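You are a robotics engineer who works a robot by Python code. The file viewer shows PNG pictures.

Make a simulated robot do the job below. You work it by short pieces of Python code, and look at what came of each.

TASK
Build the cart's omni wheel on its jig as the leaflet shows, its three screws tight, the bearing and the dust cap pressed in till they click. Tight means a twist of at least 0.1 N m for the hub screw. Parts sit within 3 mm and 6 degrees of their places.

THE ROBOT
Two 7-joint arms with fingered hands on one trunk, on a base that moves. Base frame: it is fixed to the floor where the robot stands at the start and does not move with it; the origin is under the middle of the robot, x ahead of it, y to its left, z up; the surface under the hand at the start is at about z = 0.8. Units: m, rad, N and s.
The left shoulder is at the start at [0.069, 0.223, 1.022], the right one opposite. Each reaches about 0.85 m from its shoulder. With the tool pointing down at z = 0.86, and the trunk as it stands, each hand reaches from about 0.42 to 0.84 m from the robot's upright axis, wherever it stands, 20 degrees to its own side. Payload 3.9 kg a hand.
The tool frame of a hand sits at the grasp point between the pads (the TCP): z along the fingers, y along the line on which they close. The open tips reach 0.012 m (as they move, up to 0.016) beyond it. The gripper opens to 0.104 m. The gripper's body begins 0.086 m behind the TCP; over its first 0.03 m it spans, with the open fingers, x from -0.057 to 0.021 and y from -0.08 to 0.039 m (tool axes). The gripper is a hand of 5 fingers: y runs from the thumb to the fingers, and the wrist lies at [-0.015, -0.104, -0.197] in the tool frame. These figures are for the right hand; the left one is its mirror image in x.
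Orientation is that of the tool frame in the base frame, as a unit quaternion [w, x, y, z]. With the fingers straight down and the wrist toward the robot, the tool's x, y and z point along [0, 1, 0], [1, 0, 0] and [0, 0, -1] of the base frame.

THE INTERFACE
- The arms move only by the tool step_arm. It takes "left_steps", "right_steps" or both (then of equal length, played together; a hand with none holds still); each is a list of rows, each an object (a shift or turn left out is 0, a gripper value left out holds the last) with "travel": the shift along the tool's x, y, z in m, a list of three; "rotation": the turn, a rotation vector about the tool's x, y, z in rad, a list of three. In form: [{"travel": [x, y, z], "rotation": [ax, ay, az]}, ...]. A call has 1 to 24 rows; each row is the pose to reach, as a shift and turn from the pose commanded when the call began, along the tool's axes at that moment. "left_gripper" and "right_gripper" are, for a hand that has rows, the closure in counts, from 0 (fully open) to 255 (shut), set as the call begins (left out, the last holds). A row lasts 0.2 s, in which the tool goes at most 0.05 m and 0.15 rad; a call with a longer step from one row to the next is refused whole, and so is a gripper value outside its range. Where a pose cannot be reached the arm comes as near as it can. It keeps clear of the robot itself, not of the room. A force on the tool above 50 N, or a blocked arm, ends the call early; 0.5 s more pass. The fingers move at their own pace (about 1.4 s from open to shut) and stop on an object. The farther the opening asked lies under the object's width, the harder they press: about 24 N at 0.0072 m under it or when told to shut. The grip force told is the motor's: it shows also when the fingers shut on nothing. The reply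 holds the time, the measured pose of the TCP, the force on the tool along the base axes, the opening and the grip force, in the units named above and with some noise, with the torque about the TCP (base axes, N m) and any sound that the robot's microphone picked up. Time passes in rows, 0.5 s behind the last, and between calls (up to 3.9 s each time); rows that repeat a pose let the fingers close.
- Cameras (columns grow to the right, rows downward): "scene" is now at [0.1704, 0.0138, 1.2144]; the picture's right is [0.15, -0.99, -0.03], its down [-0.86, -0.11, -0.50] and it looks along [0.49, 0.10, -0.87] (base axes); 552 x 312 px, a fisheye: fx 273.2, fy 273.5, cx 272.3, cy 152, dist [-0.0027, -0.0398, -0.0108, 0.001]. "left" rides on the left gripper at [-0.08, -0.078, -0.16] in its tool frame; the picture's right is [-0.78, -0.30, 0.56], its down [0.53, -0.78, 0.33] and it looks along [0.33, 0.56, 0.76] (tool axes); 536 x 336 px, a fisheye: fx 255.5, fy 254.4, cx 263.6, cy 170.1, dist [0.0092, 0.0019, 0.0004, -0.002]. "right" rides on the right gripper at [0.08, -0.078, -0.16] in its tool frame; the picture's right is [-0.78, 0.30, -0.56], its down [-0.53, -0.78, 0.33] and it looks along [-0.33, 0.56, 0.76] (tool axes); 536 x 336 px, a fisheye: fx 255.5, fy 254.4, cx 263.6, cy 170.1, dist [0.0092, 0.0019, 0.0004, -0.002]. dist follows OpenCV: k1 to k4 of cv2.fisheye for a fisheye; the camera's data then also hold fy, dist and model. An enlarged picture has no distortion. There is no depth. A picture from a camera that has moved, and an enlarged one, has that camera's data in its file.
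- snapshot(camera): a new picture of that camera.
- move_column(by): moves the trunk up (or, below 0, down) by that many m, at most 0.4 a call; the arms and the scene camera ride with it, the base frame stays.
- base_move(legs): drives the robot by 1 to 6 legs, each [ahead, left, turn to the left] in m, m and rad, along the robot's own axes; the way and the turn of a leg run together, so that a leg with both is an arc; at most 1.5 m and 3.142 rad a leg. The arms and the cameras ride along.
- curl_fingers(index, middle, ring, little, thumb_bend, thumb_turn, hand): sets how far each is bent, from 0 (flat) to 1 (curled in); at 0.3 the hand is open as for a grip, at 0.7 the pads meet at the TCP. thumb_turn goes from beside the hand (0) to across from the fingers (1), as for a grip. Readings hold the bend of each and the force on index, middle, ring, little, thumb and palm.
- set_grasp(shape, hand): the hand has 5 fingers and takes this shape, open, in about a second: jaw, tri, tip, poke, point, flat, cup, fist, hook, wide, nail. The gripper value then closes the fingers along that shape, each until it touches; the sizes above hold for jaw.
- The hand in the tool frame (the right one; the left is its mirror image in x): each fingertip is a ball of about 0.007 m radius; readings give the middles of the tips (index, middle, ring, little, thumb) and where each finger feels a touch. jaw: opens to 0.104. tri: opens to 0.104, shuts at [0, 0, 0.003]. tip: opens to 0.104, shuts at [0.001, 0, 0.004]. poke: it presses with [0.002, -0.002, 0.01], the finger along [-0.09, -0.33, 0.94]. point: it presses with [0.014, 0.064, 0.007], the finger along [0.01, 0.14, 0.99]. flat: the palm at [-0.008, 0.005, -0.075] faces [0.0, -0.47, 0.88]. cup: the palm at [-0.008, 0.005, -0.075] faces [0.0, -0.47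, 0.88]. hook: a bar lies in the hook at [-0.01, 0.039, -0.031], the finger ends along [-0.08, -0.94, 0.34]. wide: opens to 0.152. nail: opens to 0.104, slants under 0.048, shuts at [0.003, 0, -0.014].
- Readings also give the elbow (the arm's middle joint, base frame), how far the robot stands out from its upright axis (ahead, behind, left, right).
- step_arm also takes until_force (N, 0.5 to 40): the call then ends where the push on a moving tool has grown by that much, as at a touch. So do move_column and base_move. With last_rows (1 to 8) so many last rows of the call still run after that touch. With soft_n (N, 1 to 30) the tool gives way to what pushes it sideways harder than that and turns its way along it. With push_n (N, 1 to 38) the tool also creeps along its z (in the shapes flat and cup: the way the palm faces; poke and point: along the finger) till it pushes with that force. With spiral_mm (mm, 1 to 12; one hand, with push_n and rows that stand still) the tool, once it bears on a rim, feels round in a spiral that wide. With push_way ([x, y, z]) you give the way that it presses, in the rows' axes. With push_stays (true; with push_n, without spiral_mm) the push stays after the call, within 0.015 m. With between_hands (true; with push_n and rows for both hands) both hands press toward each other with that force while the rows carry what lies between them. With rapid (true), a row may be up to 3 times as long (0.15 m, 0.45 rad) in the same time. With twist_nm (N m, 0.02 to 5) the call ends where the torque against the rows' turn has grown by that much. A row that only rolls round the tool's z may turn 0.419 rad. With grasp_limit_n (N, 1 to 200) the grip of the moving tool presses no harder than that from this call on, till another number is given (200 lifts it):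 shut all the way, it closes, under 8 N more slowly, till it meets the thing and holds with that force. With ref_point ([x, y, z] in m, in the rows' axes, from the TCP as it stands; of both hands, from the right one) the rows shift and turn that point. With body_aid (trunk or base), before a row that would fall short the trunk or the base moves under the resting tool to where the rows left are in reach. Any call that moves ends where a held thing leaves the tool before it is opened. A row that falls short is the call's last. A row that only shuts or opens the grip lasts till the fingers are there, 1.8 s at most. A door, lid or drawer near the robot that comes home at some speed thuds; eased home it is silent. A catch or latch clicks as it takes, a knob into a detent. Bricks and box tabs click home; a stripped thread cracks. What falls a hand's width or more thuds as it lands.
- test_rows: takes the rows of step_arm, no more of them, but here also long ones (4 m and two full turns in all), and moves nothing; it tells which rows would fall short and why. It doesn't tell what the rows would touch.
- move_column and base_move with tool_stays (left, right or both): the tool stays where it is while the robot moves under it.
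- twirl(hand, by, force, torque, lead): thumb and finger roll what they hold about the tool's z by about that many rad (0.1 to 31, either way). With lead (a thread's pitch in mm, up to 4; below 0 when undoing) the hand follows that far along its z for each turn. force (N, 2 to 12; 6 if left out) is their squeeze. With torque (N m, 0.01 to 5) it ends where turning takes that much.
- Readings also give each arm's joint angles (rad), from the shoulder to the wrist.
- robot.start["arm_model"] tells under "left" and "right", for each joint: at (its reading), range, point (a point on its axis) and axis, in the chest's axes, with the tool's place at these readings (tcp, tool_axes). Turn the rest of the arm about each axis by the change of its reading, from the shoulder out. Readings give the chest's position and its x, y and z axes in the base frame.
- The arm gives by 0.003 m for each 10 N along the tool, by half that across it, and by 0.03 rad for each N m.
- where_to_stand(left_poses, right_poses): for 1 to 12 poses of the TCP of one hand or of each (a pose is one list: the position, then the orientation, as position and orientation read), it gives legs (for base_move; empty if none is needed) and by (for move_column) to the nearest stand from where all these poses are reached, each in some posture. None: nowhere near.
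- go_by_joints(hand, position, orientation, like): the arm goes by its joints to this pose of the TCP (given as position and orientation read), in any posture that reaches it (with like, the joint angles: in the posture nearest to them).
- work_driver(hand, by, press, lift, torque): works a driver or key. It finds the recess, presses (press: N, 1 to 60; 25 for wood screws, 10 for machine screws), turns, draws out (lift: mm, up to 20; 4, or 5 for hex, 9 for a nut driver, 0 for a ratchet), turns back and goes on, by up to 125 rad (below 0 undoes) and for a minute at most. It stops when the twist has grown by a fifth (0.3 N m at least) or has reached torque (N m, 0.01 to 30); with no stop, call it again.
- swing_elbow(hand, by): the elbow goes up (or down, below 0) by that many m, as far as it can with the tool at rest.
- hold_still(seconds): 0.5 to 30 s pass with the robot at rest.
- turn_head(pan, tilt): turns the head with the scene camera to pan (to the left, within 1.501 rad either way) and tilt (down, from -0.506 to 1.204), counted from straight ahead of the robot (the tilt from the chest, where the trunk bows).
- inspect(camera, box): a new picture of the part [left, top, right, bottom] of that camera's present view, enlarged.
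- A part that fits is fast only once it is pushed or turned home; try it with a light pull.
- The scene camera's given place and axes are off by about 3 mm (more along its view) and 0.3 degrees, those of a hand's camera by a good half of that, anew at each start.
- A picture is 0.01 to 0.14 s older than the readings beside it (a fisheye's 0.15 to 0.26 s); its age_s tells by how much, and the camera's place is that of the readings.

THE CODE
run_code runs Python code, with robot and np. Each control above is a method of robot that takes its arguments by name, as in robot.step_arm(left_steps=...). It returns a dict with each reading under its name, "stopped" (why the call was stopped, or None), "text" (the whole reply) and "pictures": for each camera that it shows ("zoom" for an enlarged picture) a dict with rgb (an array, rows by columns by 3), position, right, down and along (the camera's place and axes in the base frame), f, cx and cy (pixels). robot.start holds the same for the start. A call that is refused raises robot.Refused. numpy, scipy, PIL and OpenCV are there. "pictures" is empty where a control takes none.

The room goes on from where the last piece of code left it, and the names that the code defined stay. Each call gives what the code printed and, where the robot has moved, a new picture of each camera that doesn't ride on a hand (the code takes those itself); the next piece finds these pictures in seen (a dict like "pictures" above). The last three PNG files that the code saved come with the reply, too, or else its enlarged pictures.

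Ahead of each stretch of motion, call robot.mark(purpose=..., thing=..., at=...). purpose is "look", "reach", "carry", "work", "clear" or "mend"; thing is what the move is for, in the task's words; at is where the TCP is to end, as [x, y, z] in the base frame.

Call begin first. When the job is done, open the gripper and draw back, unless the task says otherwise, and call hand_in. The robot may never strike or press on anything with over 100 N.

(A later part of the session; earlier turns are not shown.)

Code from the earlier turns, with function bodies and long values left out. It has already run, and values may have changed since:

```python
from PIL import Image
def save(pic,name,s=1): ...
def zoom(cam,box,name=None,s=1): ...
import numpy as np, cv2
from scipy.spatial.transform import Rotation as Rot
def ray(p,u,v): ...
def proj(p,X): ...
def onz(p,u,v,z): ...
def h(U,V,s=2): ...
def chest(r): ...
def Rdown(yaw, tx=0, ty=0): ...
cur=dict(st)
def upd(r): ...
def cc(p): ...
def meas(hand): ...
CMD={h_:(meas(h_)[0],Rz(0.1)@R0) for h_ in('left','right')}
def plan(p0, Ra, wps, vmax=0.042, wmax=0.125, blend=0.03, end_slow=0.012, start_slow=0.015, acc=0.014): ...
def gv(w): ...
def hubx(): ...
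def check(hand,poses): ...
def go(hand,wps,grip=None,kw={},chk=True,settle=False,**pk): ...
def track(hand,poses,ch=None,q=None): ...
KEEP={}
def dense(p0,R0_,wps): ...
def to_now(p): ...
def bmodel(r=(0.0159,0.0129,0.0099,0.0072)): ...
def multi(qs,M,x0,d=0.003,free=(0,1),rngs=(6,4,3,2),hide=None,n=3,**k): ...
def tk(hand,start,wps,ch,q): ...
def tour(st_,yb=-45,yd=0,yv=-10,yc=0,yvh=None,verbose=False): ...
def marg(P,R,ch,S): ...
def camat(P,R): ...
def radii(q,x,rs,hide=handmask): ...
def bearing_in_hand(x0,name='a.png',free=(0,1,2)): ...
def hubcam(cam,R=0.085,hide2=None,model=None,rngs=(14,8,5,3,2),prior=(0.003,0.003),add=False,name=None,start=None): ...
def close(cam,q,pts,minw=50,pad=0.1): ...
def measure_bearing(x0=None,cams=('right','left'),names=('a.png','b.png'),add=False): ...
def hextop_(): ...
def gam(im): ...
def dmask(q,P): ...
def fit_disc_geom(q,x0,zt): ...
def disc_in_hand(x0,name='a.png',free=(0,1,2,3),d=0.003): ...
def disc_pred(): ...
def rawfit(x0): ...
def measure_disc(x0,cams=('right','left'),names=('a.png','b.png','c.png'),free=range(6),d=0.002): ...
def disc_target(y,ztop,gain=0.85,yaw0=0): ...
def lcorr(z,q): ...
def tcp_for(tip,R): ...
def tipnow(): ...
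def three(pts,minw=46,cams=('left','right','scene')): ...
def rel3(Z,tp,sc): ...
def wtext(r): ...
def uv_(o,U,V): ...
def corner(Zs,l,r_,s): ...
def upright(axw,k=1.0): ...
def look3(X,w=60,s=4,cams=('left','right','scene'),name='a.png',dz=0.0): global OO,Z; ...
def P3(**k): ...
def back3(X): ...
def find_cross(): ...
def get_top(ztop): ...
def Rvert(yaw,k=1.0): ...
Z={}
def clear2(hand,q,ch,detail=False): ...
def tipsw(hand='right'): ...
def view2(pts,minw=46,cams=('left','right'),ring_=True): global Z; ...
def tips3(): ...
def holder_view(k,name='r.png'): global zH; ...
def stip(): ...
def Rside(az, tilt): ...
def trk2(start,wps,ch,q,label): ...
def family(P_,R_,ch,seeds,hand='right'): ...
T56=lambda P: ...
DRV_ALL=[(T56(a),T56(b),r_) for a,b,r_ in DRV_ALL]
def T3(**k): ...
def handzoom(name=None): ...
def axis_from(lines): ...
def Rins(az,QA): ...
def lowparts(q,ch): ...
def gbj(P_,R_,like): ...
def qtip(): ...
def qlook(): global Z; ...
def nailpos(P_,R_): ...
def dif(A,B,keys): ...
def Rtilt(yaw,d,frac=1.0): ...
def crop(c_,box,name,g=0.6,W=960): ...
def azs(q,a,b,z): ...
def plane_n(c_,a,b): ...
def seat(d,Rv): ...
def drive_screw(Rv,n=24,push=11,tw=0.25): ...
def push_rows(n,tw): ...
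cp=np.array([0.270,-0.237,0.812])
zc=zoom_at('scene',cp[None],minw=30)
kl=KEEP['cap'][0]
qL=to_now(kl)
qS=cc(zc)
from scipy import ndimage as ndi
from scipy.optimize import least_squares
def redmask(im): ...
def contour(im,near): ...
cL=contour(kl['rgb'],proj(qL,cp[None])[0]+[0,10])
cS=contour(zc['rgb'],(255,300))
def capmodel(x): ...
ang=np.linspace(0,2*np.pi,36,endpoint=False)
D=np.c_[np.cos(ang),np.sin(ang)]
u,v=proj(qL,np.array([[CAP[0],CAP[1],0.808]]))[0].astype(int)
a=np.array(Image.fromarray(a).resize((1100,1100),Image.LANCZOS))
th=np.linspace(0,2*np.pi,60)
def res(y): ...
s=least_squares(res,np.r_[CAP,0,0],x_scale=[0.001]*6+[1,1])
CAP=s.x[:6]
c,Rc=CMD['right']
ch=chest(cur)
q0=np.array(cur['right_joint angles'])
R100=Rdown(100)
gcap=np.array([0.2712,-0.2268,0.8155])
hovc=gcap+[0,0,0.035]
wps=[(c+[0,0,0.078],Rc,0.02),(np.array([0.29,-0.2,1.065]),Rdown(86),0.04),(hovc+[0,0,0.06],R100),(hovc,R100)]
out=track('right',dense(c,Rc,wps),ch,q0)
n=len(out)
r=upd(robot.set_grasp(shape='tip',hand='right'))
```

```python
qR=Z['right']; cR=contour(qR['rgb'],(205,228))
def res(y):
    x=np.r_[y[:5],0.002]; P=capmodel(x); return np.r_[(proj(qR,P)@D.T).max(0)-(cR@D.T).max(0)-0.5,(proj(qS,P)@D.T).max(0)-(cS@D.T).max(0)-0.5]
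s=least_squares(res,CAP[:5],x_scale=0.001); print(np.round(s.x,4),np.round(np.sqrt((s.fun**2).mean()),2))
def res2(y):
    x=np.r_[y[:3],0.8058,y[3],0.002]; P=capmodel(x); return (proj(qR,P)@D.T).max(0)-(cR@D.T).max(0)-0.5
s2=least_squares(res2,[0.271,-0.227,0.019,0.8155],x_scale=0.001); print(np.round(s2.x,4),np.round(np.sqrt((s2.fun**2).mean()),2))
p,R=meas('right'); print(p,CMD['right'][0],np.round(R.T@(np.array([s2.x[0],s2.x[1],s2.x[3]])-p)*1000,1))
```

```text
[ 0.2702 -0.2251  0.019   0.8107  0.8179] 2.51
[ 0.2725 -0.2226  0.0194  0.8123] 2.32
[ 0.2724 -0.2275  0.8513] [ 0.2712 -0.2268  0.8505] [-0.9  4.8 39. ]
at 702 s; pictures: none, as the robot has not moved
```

```python
rimR=[(294,440),(301,497),(324,545),(365,587),(420,602),(470,593),(513,567),(543,515),(551,462),(540,405),(510,355),(465,320),(415,309),(365,319),(325,350),(302,395)]
rimS=[(393,580),(403,630),(437,677),(485,708),(535,716),(580,705),(618,673),(635,625),(622,565),(585,520),(540,494),(492,485),(440,498),(405,535)]
botR=[(262,450),(270,505),(296,560),(340,597),(390,611)]; botS=[(376,605),(386,650),(420,697),(470,727),(515,734)]
def circ(P):
    A=np.c_[2*P[:,0],2*P[:,1],np.ones(len(P))]; k=np.linalg.lstsq(A,(P[:,:2]**2).sum(1),rcond=None)[0]; r=np.sqrt(k[2]+k[0]**2+k[1]**2); return np.r_[k[:2],r,np.std(np.hypot(P[:,0]-k[0],P[:,1]-k[1]))]
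def pts_on(q,L,z): return np.array([np.array(onz(q,*h(*uv),z)).ravel() for uv in L])
for z1 in (0.812,0.814,0.816,0.818):
    print(z1,np.round(circ(pts_on(qR,rimR,z1)),4),np.round(circ(pts_on(qS,rimS,z1)),4))
for q_,rim,bot in ((qR,rimR,botR),(qS,rimS,botS)):
    c_=circ(pts_on(q_,rim,0.8155))
    for z0 in (0.805,0.807,0.809):
        P=pts_on(q_,bot,z0); print(z0,np.round((np.hypot(P[:,0]-c_[0],P[:,1]-c_[1])-c_[2])*1000,1))
```

```text
0.812 [ 0.273  -0.2228  0.0194  0.0002] [ 0.2713 -0.228   0.0191  0.0003]
0.814 [ 0.2723 -0.2238  0.0193  0.0002] [ 0.2707 -0.2271  0.019   0.0003]
0.816 [ 0.2717 -0.2247  0.0191  0.0002] [ 0.2701 -0.2262  0.0189  0.0003]
0.818 [ 0.271  -0.2257  0.0189  0.0002] [ 0.2695 -0.2254  0.0189  0.0003]
0.805 [-0.4 -0.7 -0.4 -0.2 -0.1]
0.807 [0.4 0.2 0.5 0.4 0.2]
0.809 [1.3 1.1 1.3 1.  0.5]
0.805 [-0.6 -0.4 -0.2 -0.2 -0.3]
0.807 [0.1 0.5 0.8 0.7 0.3]
0.809 [0.7 1.4 1.7 1.5 0.9]
at 702 s; pictures: none, as the robot has not moved
```

```python
capc=np.array([0.2713,-0.2252,0.817])
tg=np.array([capc[0],capc[1],0.8163])-R100@np.array([0.0005,-0.0005,0])+[-0.0005,0.0003,-0.0003]
robot.mark(purpose='reach',thing='dust cap',at=[float(v) for v in tg])
r=go('right',[(tg,R100)],grip=gv(0.052),chk=False,settle=True,vmax=0.012,start_slow=0.008,end_slow=0.004,acc=0.004,kw=dict(grasp_limit_n=10))
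print(r['stopped'],r['right_fingertips'],r['right_finger forces'])
view2(np.vstack([tipsw(),capc]),minw=46,cams=('right','scene'))
```

```text
right t 704.3 pos [ 0.2707 -0.2255  0.8153] err [-0.5 -1.2 -0.7] [2. 0. 2.] F [0.2, -0.1, 0.7] w 0.051 ff [0.0, 0.0, 0.0, 0.0, 0.0, 0.0] 
None [[-0.0004, 0.0335, 0.0038], [-0.0082, -0.0036, -0.047], [-0.025, -0.0072, -0.055], [-0.0361, -0.0082, -0.0618], [-0.0003, -0.0339, 0.0026]] [0.0, 0.0, 0.0, 0.0, 0.0, 0.0]
right [[688.0, 32.0], [351.0, 985.0], [584.0, 443.0]]
scene [[360.0, 649.0], [744.0, 531.0], [560.0, 578.0]]
at 704 s; pictures: scene, r.png, s.png
```

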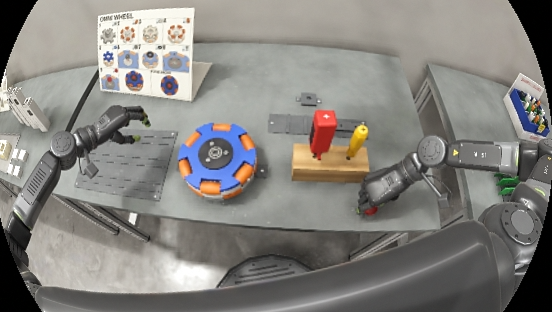

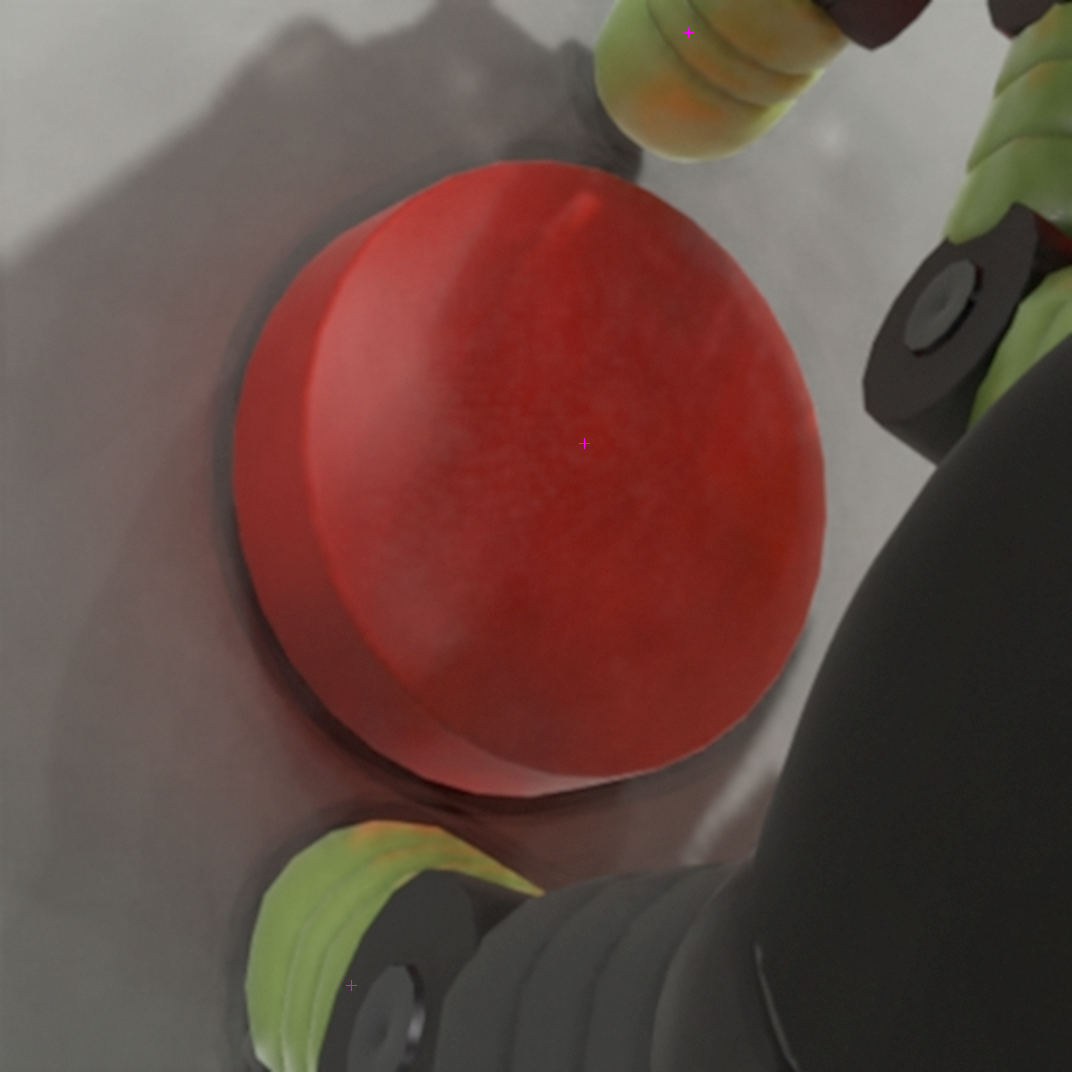

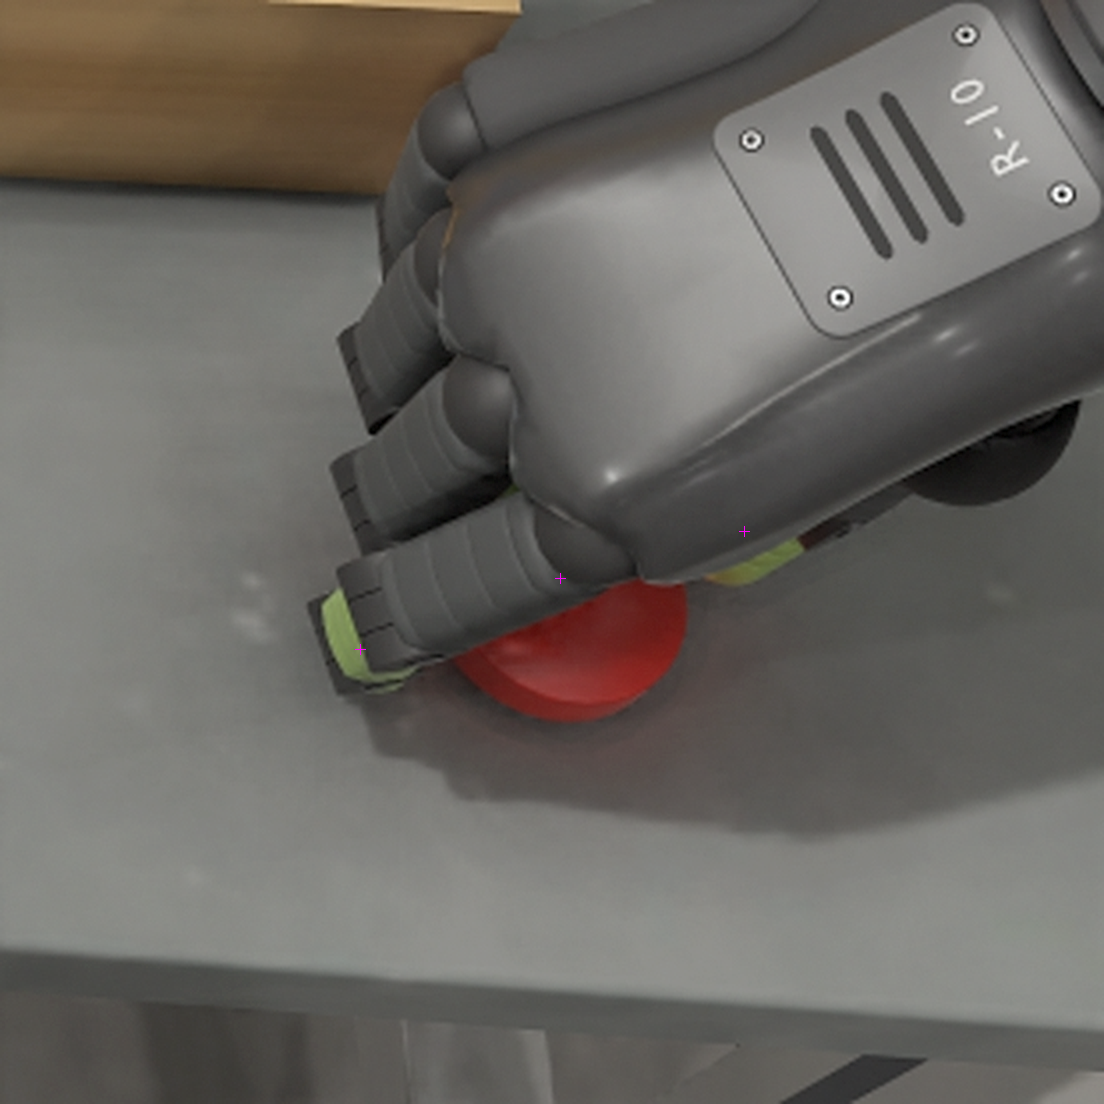

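```python
rimR=[(305,430),(315,530),(350,620),(410,695),(490,752),(580,777),(680,762),(760,705),(810,620),(826,510),(812,400),(765,295),(690,215),(610,172),(530,160),(440,180),(370,240),(325,325)]
qR=Z['right']; p,R=meas('right')
for z1 in (0.813,0.815,0.817):
    c_=circ(pts_on(qR,rimR,z1)); print(z1,np.round(c_,4),np.round(R.T@(np.r_[c_[:2],z1]-p)*1000,1))
for nm,uv in (('index',(692,62)),('thumb',(385,960))):
    d_=R.T@np.array(ray(qR,*h(*uv))).ravel(); o=R.T@(qR['position']-p)
    y_=0.0335 if nm=='index' else -0.0339; print(nm,np.round((o+d_*(y_-o[1])/d_[1])*1000,1), np.round((o+d_*(0.0035-o[2])/d_[2])*1000,1))
```

```text
0.813 [ 0.2732 -0.224   0.0194  0.0001] [-2.7  1.   2.3]
0.815 [ 0.2724 -0.2251  0.0192  0.0001] [-1.7  0.1  0.3]
0.817 [ 0.2716 -0.2263  0.0189  0.0001] [-0.7 -0.9 -1.7]
index [-2.8 33.5  6.6] [-1.3 31.4  3.5]
thumb [  1.8 -33.9  -4.8] [ -2.2 -31.5   3.5]
at 704 s; pictures: none, as the robot has not moved
```

```python
c=CMD['right'][0].copy(); ch=chest(cur); q0=np.array(cur['right_joint angles'])
R109=Rdown(109); hx=hubx()
PEG=np.array([-0.001,-0.0004,0.0145])
hvh=np.array([hx[0]-0.0007,hx[1]-0.0004,0.8863+0.012])-R109@PEG
for nm,mid in {'a':[(np.array([0.275,-0.2,0.91]),R100,0.03),(np.array([0.31,0.0,0.97]),Rdown(112),0.06)],
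               'b':[(np.array([0.275,-0.2,0.91]),R100,0.03),(np.array([0.29,-0.02,0.95]),Rdown(120),0.06),(np.array([0.37,0.11,0.95]),Rdown(115),0.04)],
               'c':[(np.array([0.28,-0.21,0.93]),R100,0.03),(np.array([0.31,-0.12,1.06]),R100,0.05),(np.array([0.41,0.06,1.04]),Rdown(105),0.06)]}.items():
    wps=[(c+[0,0,0.03],R100,0.015)]+mid+[(hvh+[0,0,0.025],R109,0.02),(hvh,R109)]
    out=track('right',dense(c,R100,wps),ch,q0)
    print(nm,'err %.4f marg %.2f'%(max(o[1] for o in out),min(o[2] for o in out)),min(clear2('right',o[0],ch,True) for o in out),'q4max',max(o[0][3] for o in out).round(2),np.round(out[-1][0],2),np.round(out[-1][4],2))
    globals()['wps_'+nm]=wps
```

```text
a err 0.0000 marg 0.26 (np.float64(0.008628163568077381), 'palm') q4max 2.25 [ 1.26  0.3  -1.58  1.42 -1.37  0.95  2.27] [ 0.36 -0.22  1.16]
b err 0.0000 marg 0.27 (np.float64(0.01433347305128332), 'palm') q4max 2.24 [ 1.26  0.3  -1.58  1.42 -1.37  0.95  2.27] [ 0.36 -0.22  1.16]
c err 0.0000 marg 0.21 (np.float64(0.020743532145652773), 'fing') q4max 2.3 [ 1.26  0.3  -1.58  1.42 -1.37  0.96  2.27] [ 0.36 -0.22  1.16]
at 704 s; pictures: none, as the robot has not moved
```

```python
cands={
'd':[(np.array([0.272,-0.215,0.95]),Rdown(95),0.03),(np.array([0.29,-0.17,1.08]),Rdown(95),0.05),(np.array([0.41,0.05,1.07]),Rdown(105),0.06)],
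'e':[(np.array([0.262,-0.2,0.90]),Rdown(95),0.03),(np.array([0.265,-0.05,0.94]),Rdown(100),0.06),(np.array([0.30,0.08,0.96]),Rdown(110),0.05),(np.array([0.39,0.14,0.955]),Rdown(110),0.03)],
'f':[(np.array([0.27,-0.2,0.92]),Rdown(95),0.03),(np.array([0.285,-0.06,1.01]),Rdown(100),0.06),(np.array([0.36,0.09,1.0]),Rdown(110),0.05)],
'g':[(np.array([0.275,-0.22,0.97]),Rdown(95),0.04),(np.array([0.31,-0.19,1.085]),Rdown(95),0.06),(np.array([0.42,0.06,1.06]),Rdown(105),0.07)],
}
for nm,mid in cands.items():
    wps=[(c+[0,0,0.03],R100,0.015)]+mid+[(hvh+[0,0,0.025],R109,0.02),(hvh,R109)]
    ps=plan(c,R100,wps,vmax=0.02)
    out=track('right',ps,ch,q0)
    L=sum(np.linalg.norm(ps[i+1][0]-ps[i][0]) for i in range(len(ps)-1))
    print(nm,'len %.2f err %.4f marg %.2f'%(L,max(o[1] for o in out),min(o[2] for o in out)),min(clear2('right',o[0],ch,True) for o in out),'q4max',max(o[0][3] for o in out).round(2),np.round(out[-1][0],2))
    globals()['wps_'+nm]=wps
    try: check('right',plan(c,R100,wps)); print('  ok')
    except RuntimeError as e: print(str(e)[:600])
```

```text
d len 0.68 err 0.0000 marg 0.17 (np.float64(0.03354520487360288), 'fing') q4max 2.34 [ 1.24  0.3  -1.55  1.42 -1.4   0.98  2.28]
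  ok
e len 0.53 err 0.0000 marg 0.15 (np.float64(0.03934038891231281), 'palm') q4max 2.37 [ 1.23  0.3  -1.54  1.42 -1.4   0.98  2.28]
  ok
f len 0.55 err 0.0000 marg 0.13 (np.float64(0.03859378966765607), 'palm') q4max 2.38 [ 1.24  0.3  -1.56  1.42 -1.39  0.97  2.28]
  ok
g len 0.69 err 0.0000 marg 0.23 (np.float64(0.022844119685917427), 'fing') q4max 2.28 [ 1.24  0.3  -1.55  1.42 -1.39  0.97  2.28]
  ok
at 704 s; pictures: scene
```

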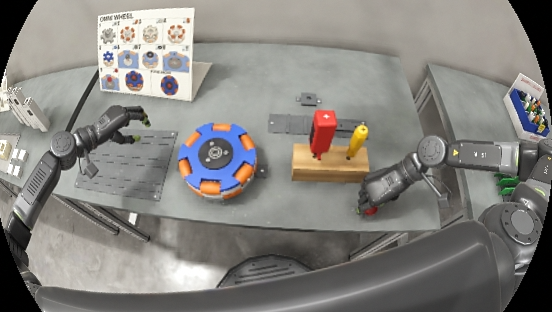

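```python
r=upd(robot.step_arm(right_steps=[{}],right_gripper=255,grasp_limit_n=10)); print(r['right_grip_width'],r['right_finger_force'],r['right_finger forces'],r['right_touch'],r['right_fingertips'],r['right_ft_force'])
robot.mark(purpose='carry',thing='dust cap',at=[float(v) for v in hvh])
def capzoom(name=None):
    z=zoom('right',[185,170,275,260]); z['cam']='right'
    if name: save(z,name,2)
    return z
z0_=capzoom('a.png')
```

```text
0.0328 10.4 [7.3, 0.0, 0.1, 0.0, 7.3, 0.0] [[-0.0004, 0.017, 0.0036], None, None, None, [-0.0004, -0.0206, 0.0027]] [[0.0002, 0.0216, 0.0045], [-0.0085, -0.0026, -0.0489], [-0.0247, -0.0069, -0.058], [-0.036, -0.0082, -0.0643], [-0.0001, -0.0245, 0.0035]] [-0.9, -0.3, 0.0]
at 706 s; pictures: scene, a.png
```

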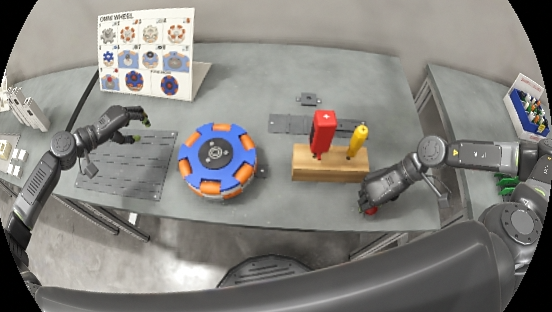

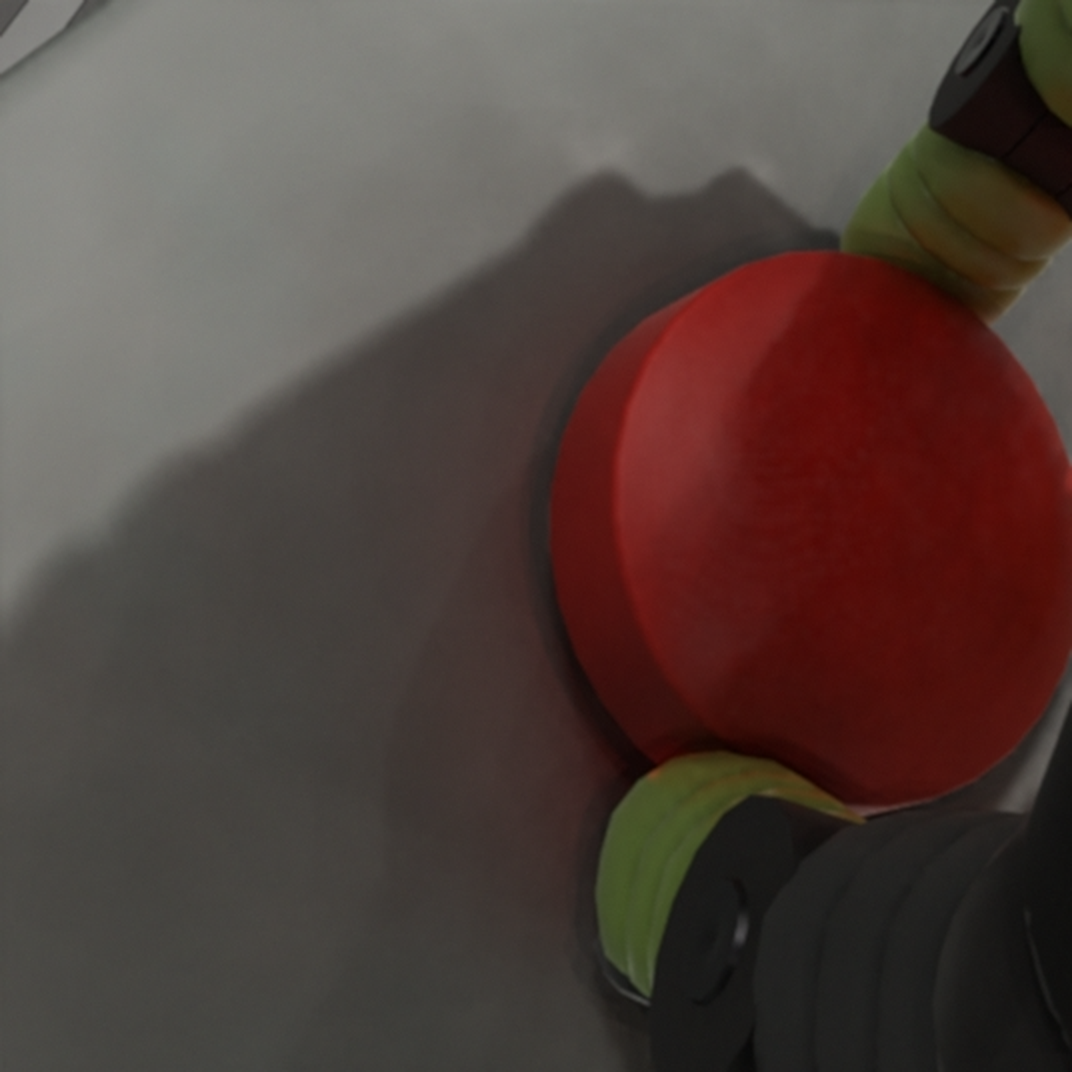

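```python
r=go('right',wps_e,chk=False,settle=True,vmax=0.038,start_slow=0.005,end_slow=0.006,acc=0.009)
print(r['stopped'],r['right_finger forces'],r['right_touch'],r.get('heard'),r['right_joint angles'])
p,R=meas('right'); BC=np.array([hx[0]-0.0007,hx[1]-0.0004,0.8863])
view2(np.array([p+R@PEG,BC,p+R@[0,0,-0.002],p+R@[0,0.025,0.003],p+R@[0,-0.025,0.003]]),minw=56,cams=('left','scene','right'))
```

```text
right t 710.7 pos [0.4304 0.1472 0.9116] err [-2.5  0.4 -1.2] [-2.  2.  2.] F [0.5, -0.4, -0.1] w 0.0318 ff [9.5, 0.0, 0.0, 0.0, 9.6, 0.1] 
None [9.5, 0.0, 0.0, 0.0, 9.6, 0.1] [[0.0001, 0.0171, 0.0043], None, None, None, [0.0, -0.0204, 0.0029]] None [1.229, 0.318, -1.534, 1.454, -1.422, 0.984, 2.3]
left [[524.0, 659.0], [525.0, 774.0], [480.0, 480.0], [544.0, 664.0], [459.0, 422.0]]
scene [[587.0, 630.0], [601.0, 651.0], [567.0, 581.0], [417.0, 658.0], [726.0, 538.0]]
right [[434.0, 524.0], [358.0, 602.0], [594.0, 443.0], [690.0, 45.0], [366.0, 946.0]]
at 711 s; pictures: scene, l.png, s.png, r.png
```

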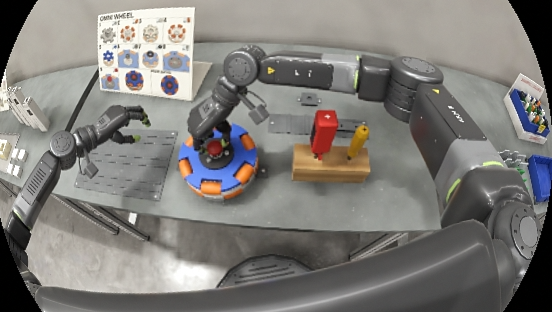

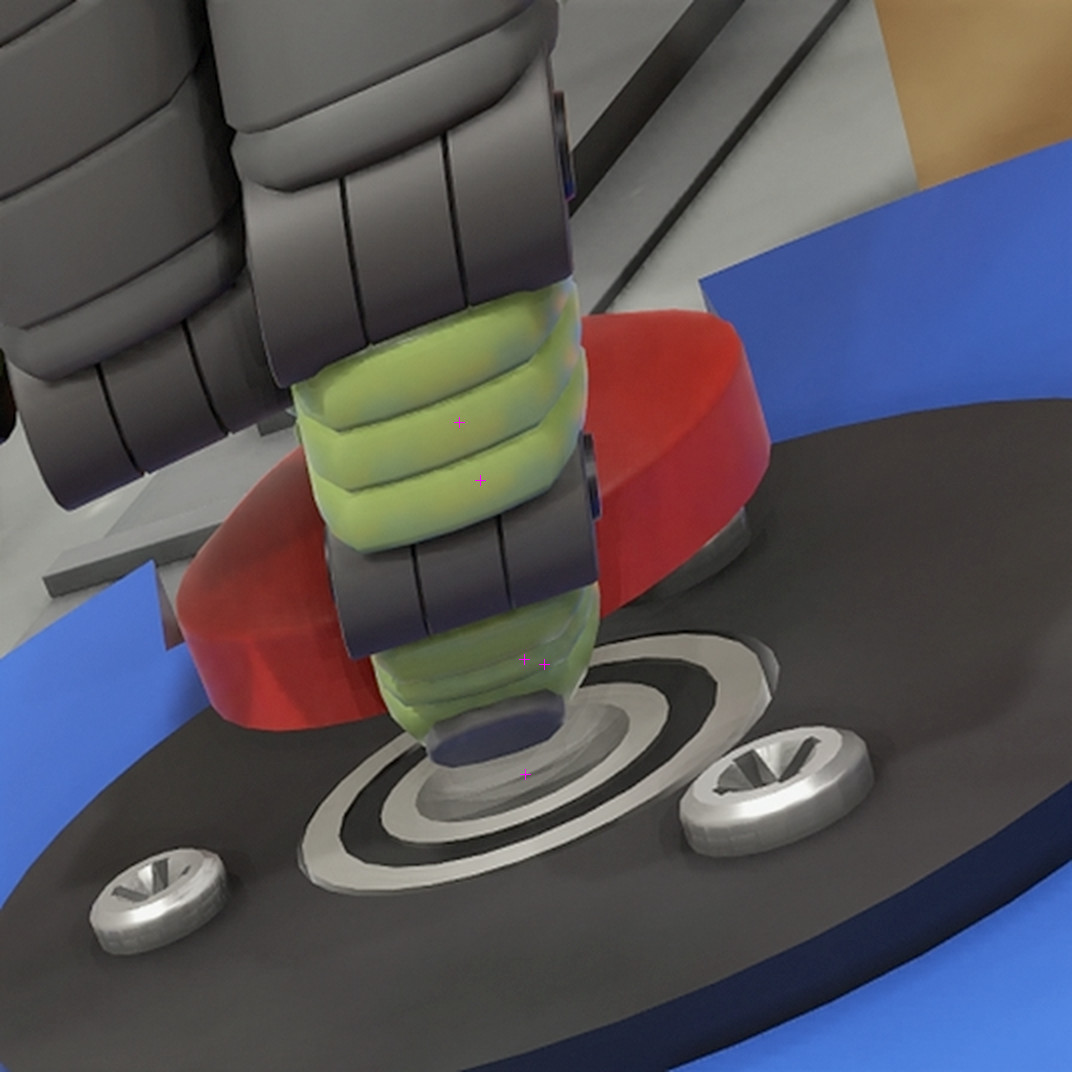

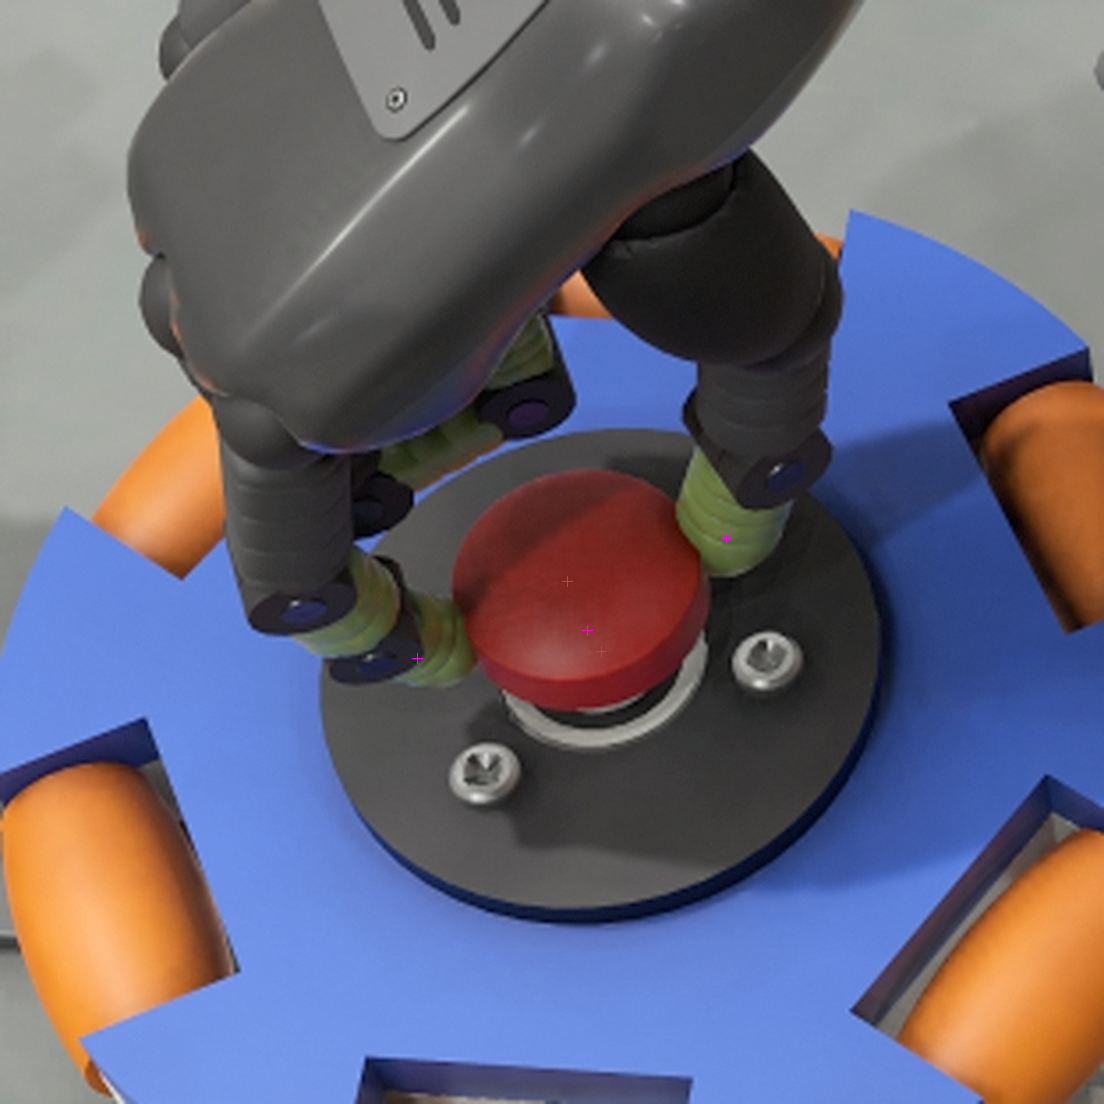

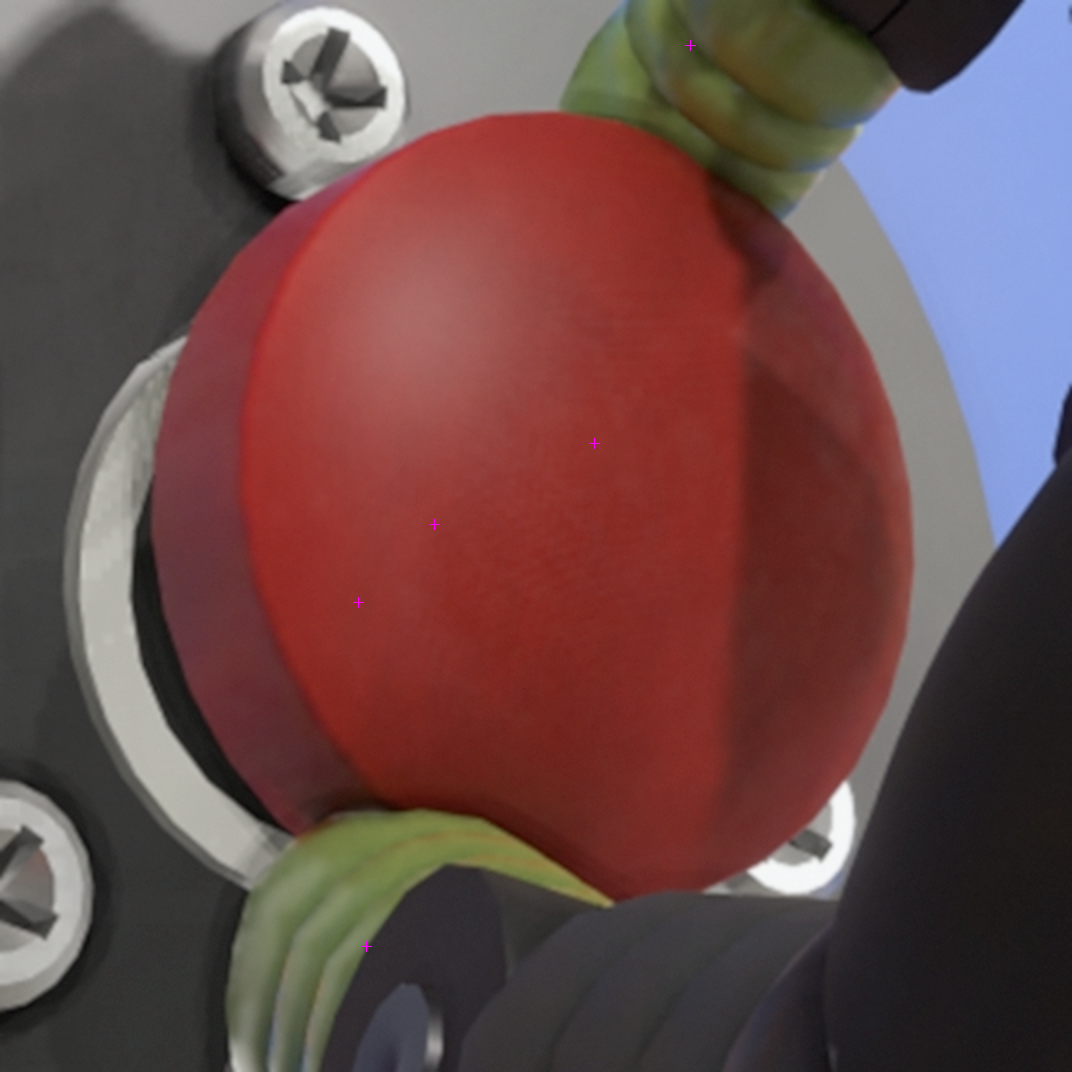

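```python
def cam_shift(q,ringpts,screws):
    # shift of the camera (x,y) that puts the bearing's ring and the screw heads at their places
    SC={0:np.array([0.4136,0.1644]),1:np.array([0.4591,0.1555]),2:np.array([0.4287,0.1199])}
    P=pts_on(q,ringpts,0.8860)[:,:2]
    Sx={k:np.array(onz(q,*h(*uv),0.8906)).ravel()[:2] for k,uv in screws.items()}
    def res(x): return np.r_[np.hypot(*(P+x[:2]-B0).T)-x[2],np.concatenate([(Sx[k]+x[:2]-SC[k])*1.0 for k in Sx]),(x[2]-RB)*3]
    s=least_squares(res,[0,0,RB],x_scale=0.001); print('shift',np.round(s.x*1000,2),'rms',np.round(np.sqrt((s.fun**2).mean())*1000,2))
    q=dict(q); q['position']=np.array(q['position'])+[s.x[0],s.x[1],0]; return q
B0=np.array([0.4338,0.1466])
ringL=[(300,858),(325,885),(385,893),(480,873),(560,845),(650,805),(735,745),(770,690),(745,648),(690,634),(620,643),(410,745),(340,797)]
ringS=[(503,695),(530,728),(580,745),(630,741),(675,715),(702,680),(707,650)]
ringR=[(190,330),(130,380),(85,470),(72,570),(85,680),(125,780),(185,850),(245,887)]
print(circ(pts_on(Z['left'],ringL,0.886)),circ(pts_on(Z['scene'],ringS,0.886)),circ(pts_on(Z['right'],ringR,0.886)))
RB=0.0175
Q={'left':cam_shift(Z['left'],ringL,{0:(768,765),1:(151,878)}),'scene':cam_shift(Z['scene'],ringS,{0:(484,768),2:(767,655)}),'right':cam_shift(Z['right'],ringR,{0:(335,83)})}
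obs={'right':([(242,440),(250,560),(290,680),(360,780),(700,890),(790,835),(870,740),(910,610),(912,520),(880,380),(820,270),(740,185),(640,128),(540,111),(440,128),(350,185),(285,280),(255,360)],[(152,520),(165,630),(210,735),(290,828),(165,400),(205,300),(280,215)]),
'scene':([(453,585),(465,630),(500,665),(560,680),(630,668),(685,620),(703,570),(690,515),(650,482),(590,469),(520,487),(470,535)],[(500,688),(540,708),(590,710),(650,690),(695,650),(710,605)]),
'left':([(178,610),(200,632),(260,636),(330,622),(600,490),(680,432),(730,380),(742,340),(715,314)],[(220,716),(270,730),(340,724),(385,713),(605,617),(680,565),(745,505),(771,450)])}
def fitcap(Q,obs,x0,show=True):
    th=np.linspace(0,2*np.pi,720,endpoint=False)
    def res(x):
        Rc_=Rot.from_rotvec([x[3],x[4],0]).as_matrix(); out=[]
        for c_,(top,bot) in obs.items():
            for L,dz in ((top,0),(bot,-x[6])):
                if not L: continue
                P=x[:3]+np.c_[x[5]*np.cos(th),x[5]*np.sin(th),np.full(len(th),dz)]@Rc_.T; uv=proj(Q[c_],P)
                sc=np.linalg.norm(x[:3]-Q[c_]['position'])/Q[c_]['f']*1000
                for u in L:
                    u=np.array(h(*u)); k=np.argmin(((uv-u)**2).sum(1)); t=uv[(k+1)%len(th)]-uv[k-1]; t/=np.linalg.norm(t); out.append((t[0]*(u-uv[k])[1]-t[1]*(u-uv[k])[0])*sc)
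        return np.r_[out,(x[5]-0.019)*1000,(x[6]-0.0097)*1000]
    s=least_squares(res,x0,x_scale=[0.001]*3+[0.02]*2+[0.001]*2,diff_step=None); x=s.x
    n=Rot.from_rotvec([x[3],x[4],0]).as_matrix()[:,2]; peg=x[:3]-n*0.0155
    print('top',np.round(x[:3],4),'tilt deg',np.round(np.degrees(x[3:5]),1),'r,h',np.round(x[5:]*1000,1),'rms mm',np.round(np.sqrt((s.fun**2).mean()),2),'peg-bore',np.round((peg-np.r_[B0,0.886])*1000,1)); return x,peg,n
xc,peg,nrm=fitcap(Q,obs,np.r_[p+R@[-0.001,-0.001,-0.001],0,0,0.019,0.0097])
```

```text
[0.4343 0.1448 0.016  0.0006] [0.4334 0.1465 0.0166 0.0001] [0.4337 0.1471 0.0168 0.0001]
shift [-0.56  1.8  16.6 ] rms 1.0
shift [ 0.26 -0.05 17.15] rms 0.61
shift [-0.17 -0.81 17.31] rms 0.47
top [0.4329 0.1453 0.9123] tilt deg [4.  1.8] r,h [19.   9.2] rms mm 0.58 peg-bore [-1.4 -0.2 10.9]
at 711 s; pictures: none, as the robot has not moved
```

```python
RB=0.0166
Q={'left':cam_shift(Z['left'],ringL,{0:(768,765),1:(151,878)}),'scene':cam_shift(Z['scene'],ringS,{0:(484,768),2:(767,655)}),'right':cam_shift(Z['right'],ringR,{0:(335,83)})}
xc,peg,nrm=fitcap(Q,obs,xc)
for c_ in obs: 
    print(c_,end=' '); fitcap(Q,{c_:obs[c_]},xc)
def overlay(Q,x,names):
    th=np.linspace(0,2*np.pi,90,endpoint=False); Rc_=Rot.from_rotvec([x[3],x[4],0]).as_matrix()
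    for c_ in names:
        im=np.array(Image.fromarray(Z[c_]['rgb']).resize((Z[c_]['rgb'].shape[1]*2,)*2,Image.LANCZOS)); im=(255*(im/255.)**0.8).astype(np.uint8)
        for P,col in ((x[:3]+np.c_[x[5]*np.cos(th),x[5]*np.sin(th),0*th]@Rc_.T,(0,255,255)),(x[:3]+np.c_[x[5]*np.cos(th),x[5]*np.sin(th),0*th-x[6]]@Rc_.T,(255,255,0)),(np.c_[B0[0]+RB*np.cos(th),B0[1]+RB*np.sin(th),0*th+0.886],(0,255,0)),(np.c_[B0[0]+0.0075*np.cos(th),B0[1]+0.0075*np.sin(th),0*th+0.886],(0,255,0))):
            for u,v in (proj(Q[c_],P)+0.5)*2-0.5: cv2.circle(im,(int(round(u)),int(round(v))),1,col,-1)
        save(im,'o'+c_[0]+'.png')
overlay(Q,xc,['left','scene','right'])
```

```text
shift [-0.53  1.73 16.22] rms 0.64
shift [ 0.78  0.05 16.51] rms 0.26
shift [ 0.33 -0.21 16.55] rms 0.2
top [0.433  0.1455 0.9129] tilt deg [2.3 1.7] r,h [19.   9.1] rms mm 0.39 peg-bore [-1.2 -0.5 11.4]
right top [0.433  0.1464 0.9115] tilt deg [ 0.6 -0.1] r,h [19.1  9.6] rms mm 0.09 peg-bore [-0.8 -0.  10. ]
scene top [0.4352 0.1463 0.909 ] tilt deg [ 0.  -0.3] r,h [19.1  9.5] rms mm 0.17 peg-bore [ 1.5 -0.3  7.5]
left top [0.4342 0.1434 0.9125] tilt deg [0.8 0.5] r,h [19.1  9.4] rms mm 0.16 peg-bore [ 0.3 -3.  11. ]
at 711 s; pictures: ol.png, os.png, or.png
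```

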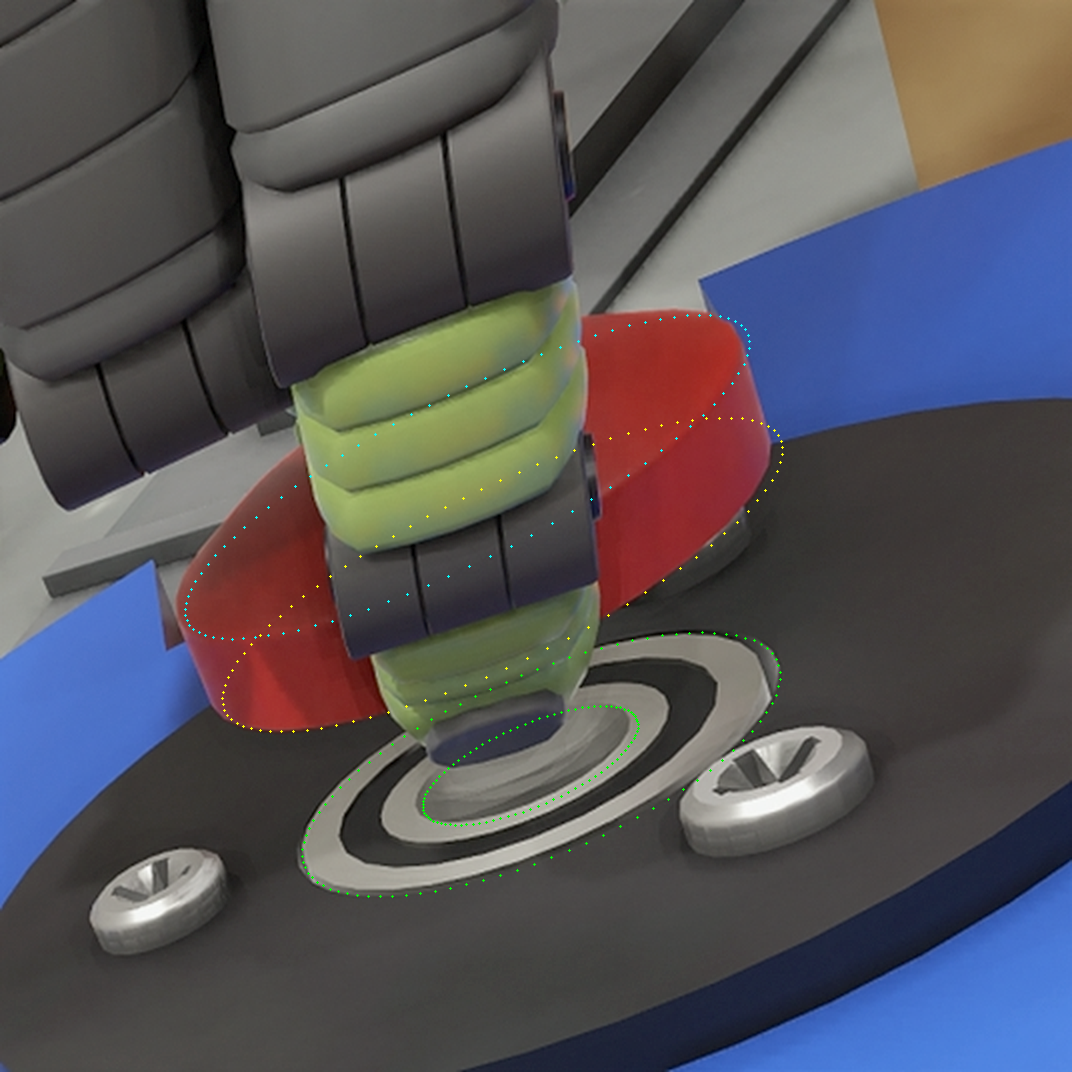

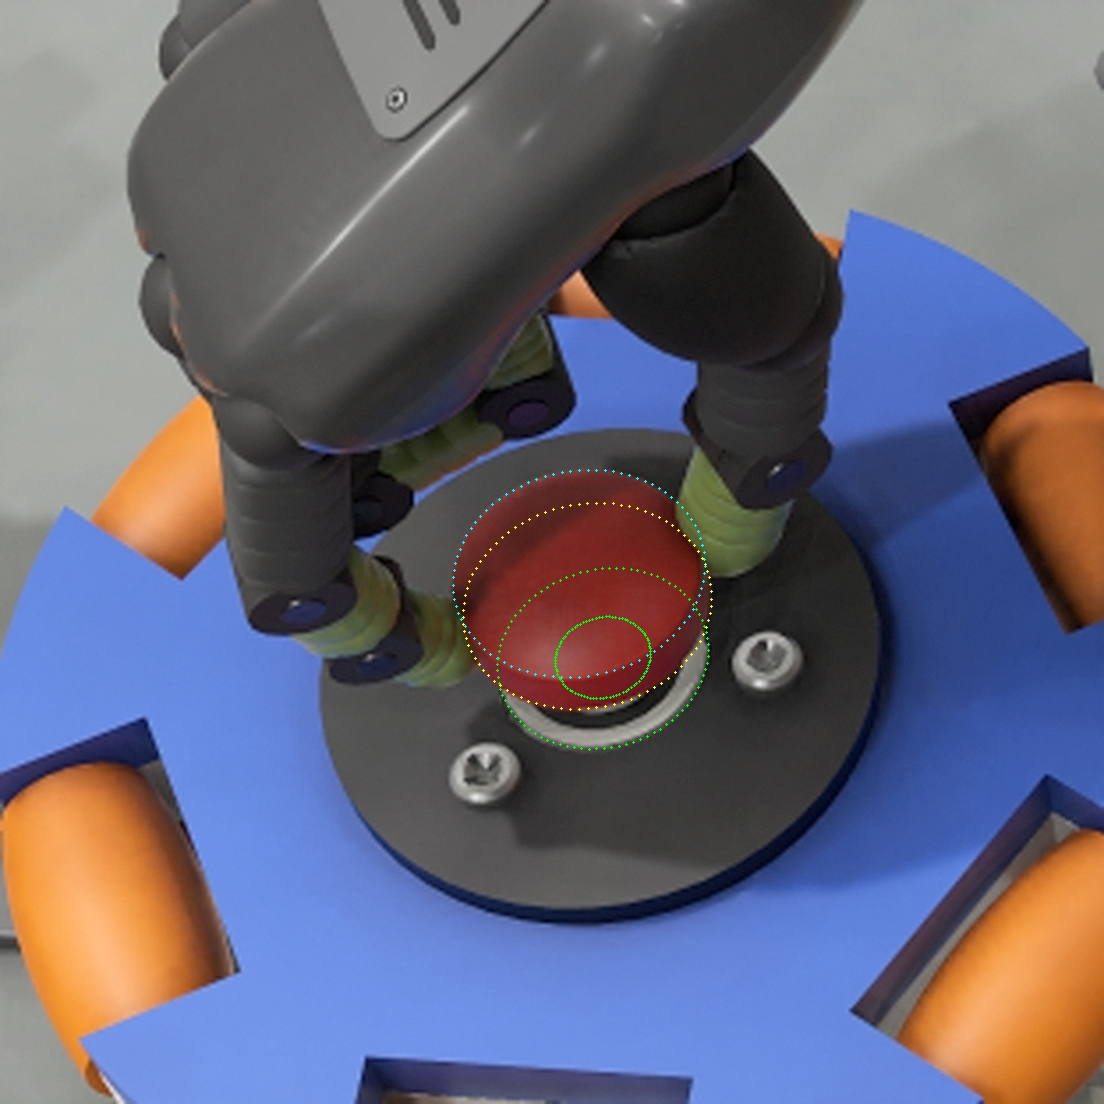

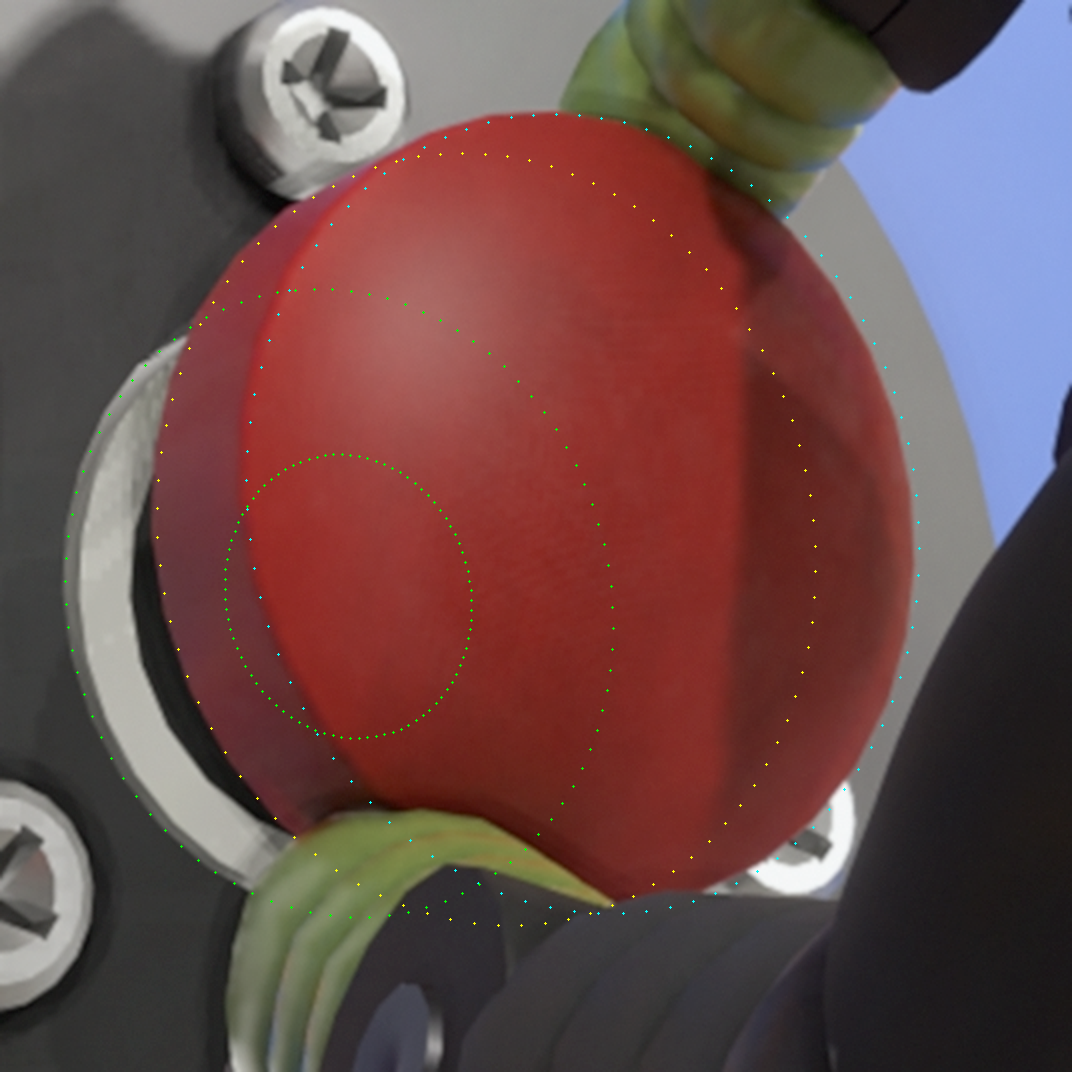

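```python
tg=CMD['right'][0]+[0.0006,0.0003,-0.0085]
r=go('right',[(tg,R109)],chk=False,settle=True,vmax=0.005,start_slow=0.004,end_slow=0.002)
p,R=meas('right')
view2(np.array([p+R@PEG,BC,p+R@[0,0,-0.002],p+R@[0,0.025,0.003],p+R@[0,-0.025,0.003],BC+[-0.02,0.018,0.004],BC+[-0.005,-0.027,0.004]]),minw=56,cams=('left','scene','right'))
```

```text
right t 711.8 pos [0.4326 0.1481 0.9034] err [-0.9  1.  -0.9] [-5.  3.  2.] F [0.3, 0.1, 0.1] w 0.0318 ff [9.5, 0.0, 0.0, 0.0, 9.5, 0.0] 
left [[400.0, 703.0], [407.0, 720.0], [358.0, 539.0], [418.0, 719.0], [339.0, 476.0], [637.0, 726.0], [541.0, 489.0]]
scene [[574.0, 583.0], [585.0, 589.0], [554.0, 535.0], [406.0, 612.0], [711.0, 492.0], [465.0, 697.0], [753.0, 587.0]]
right [[592.0, 538.0], [557.0, 569.0], [754.0, 457.0], [847.0, 57.0], [528.0, 963.0], [545.0, 43.0], [192.0, 881.0]]
at 712 s; pictures: scene, l.png, s.png, r.png
```

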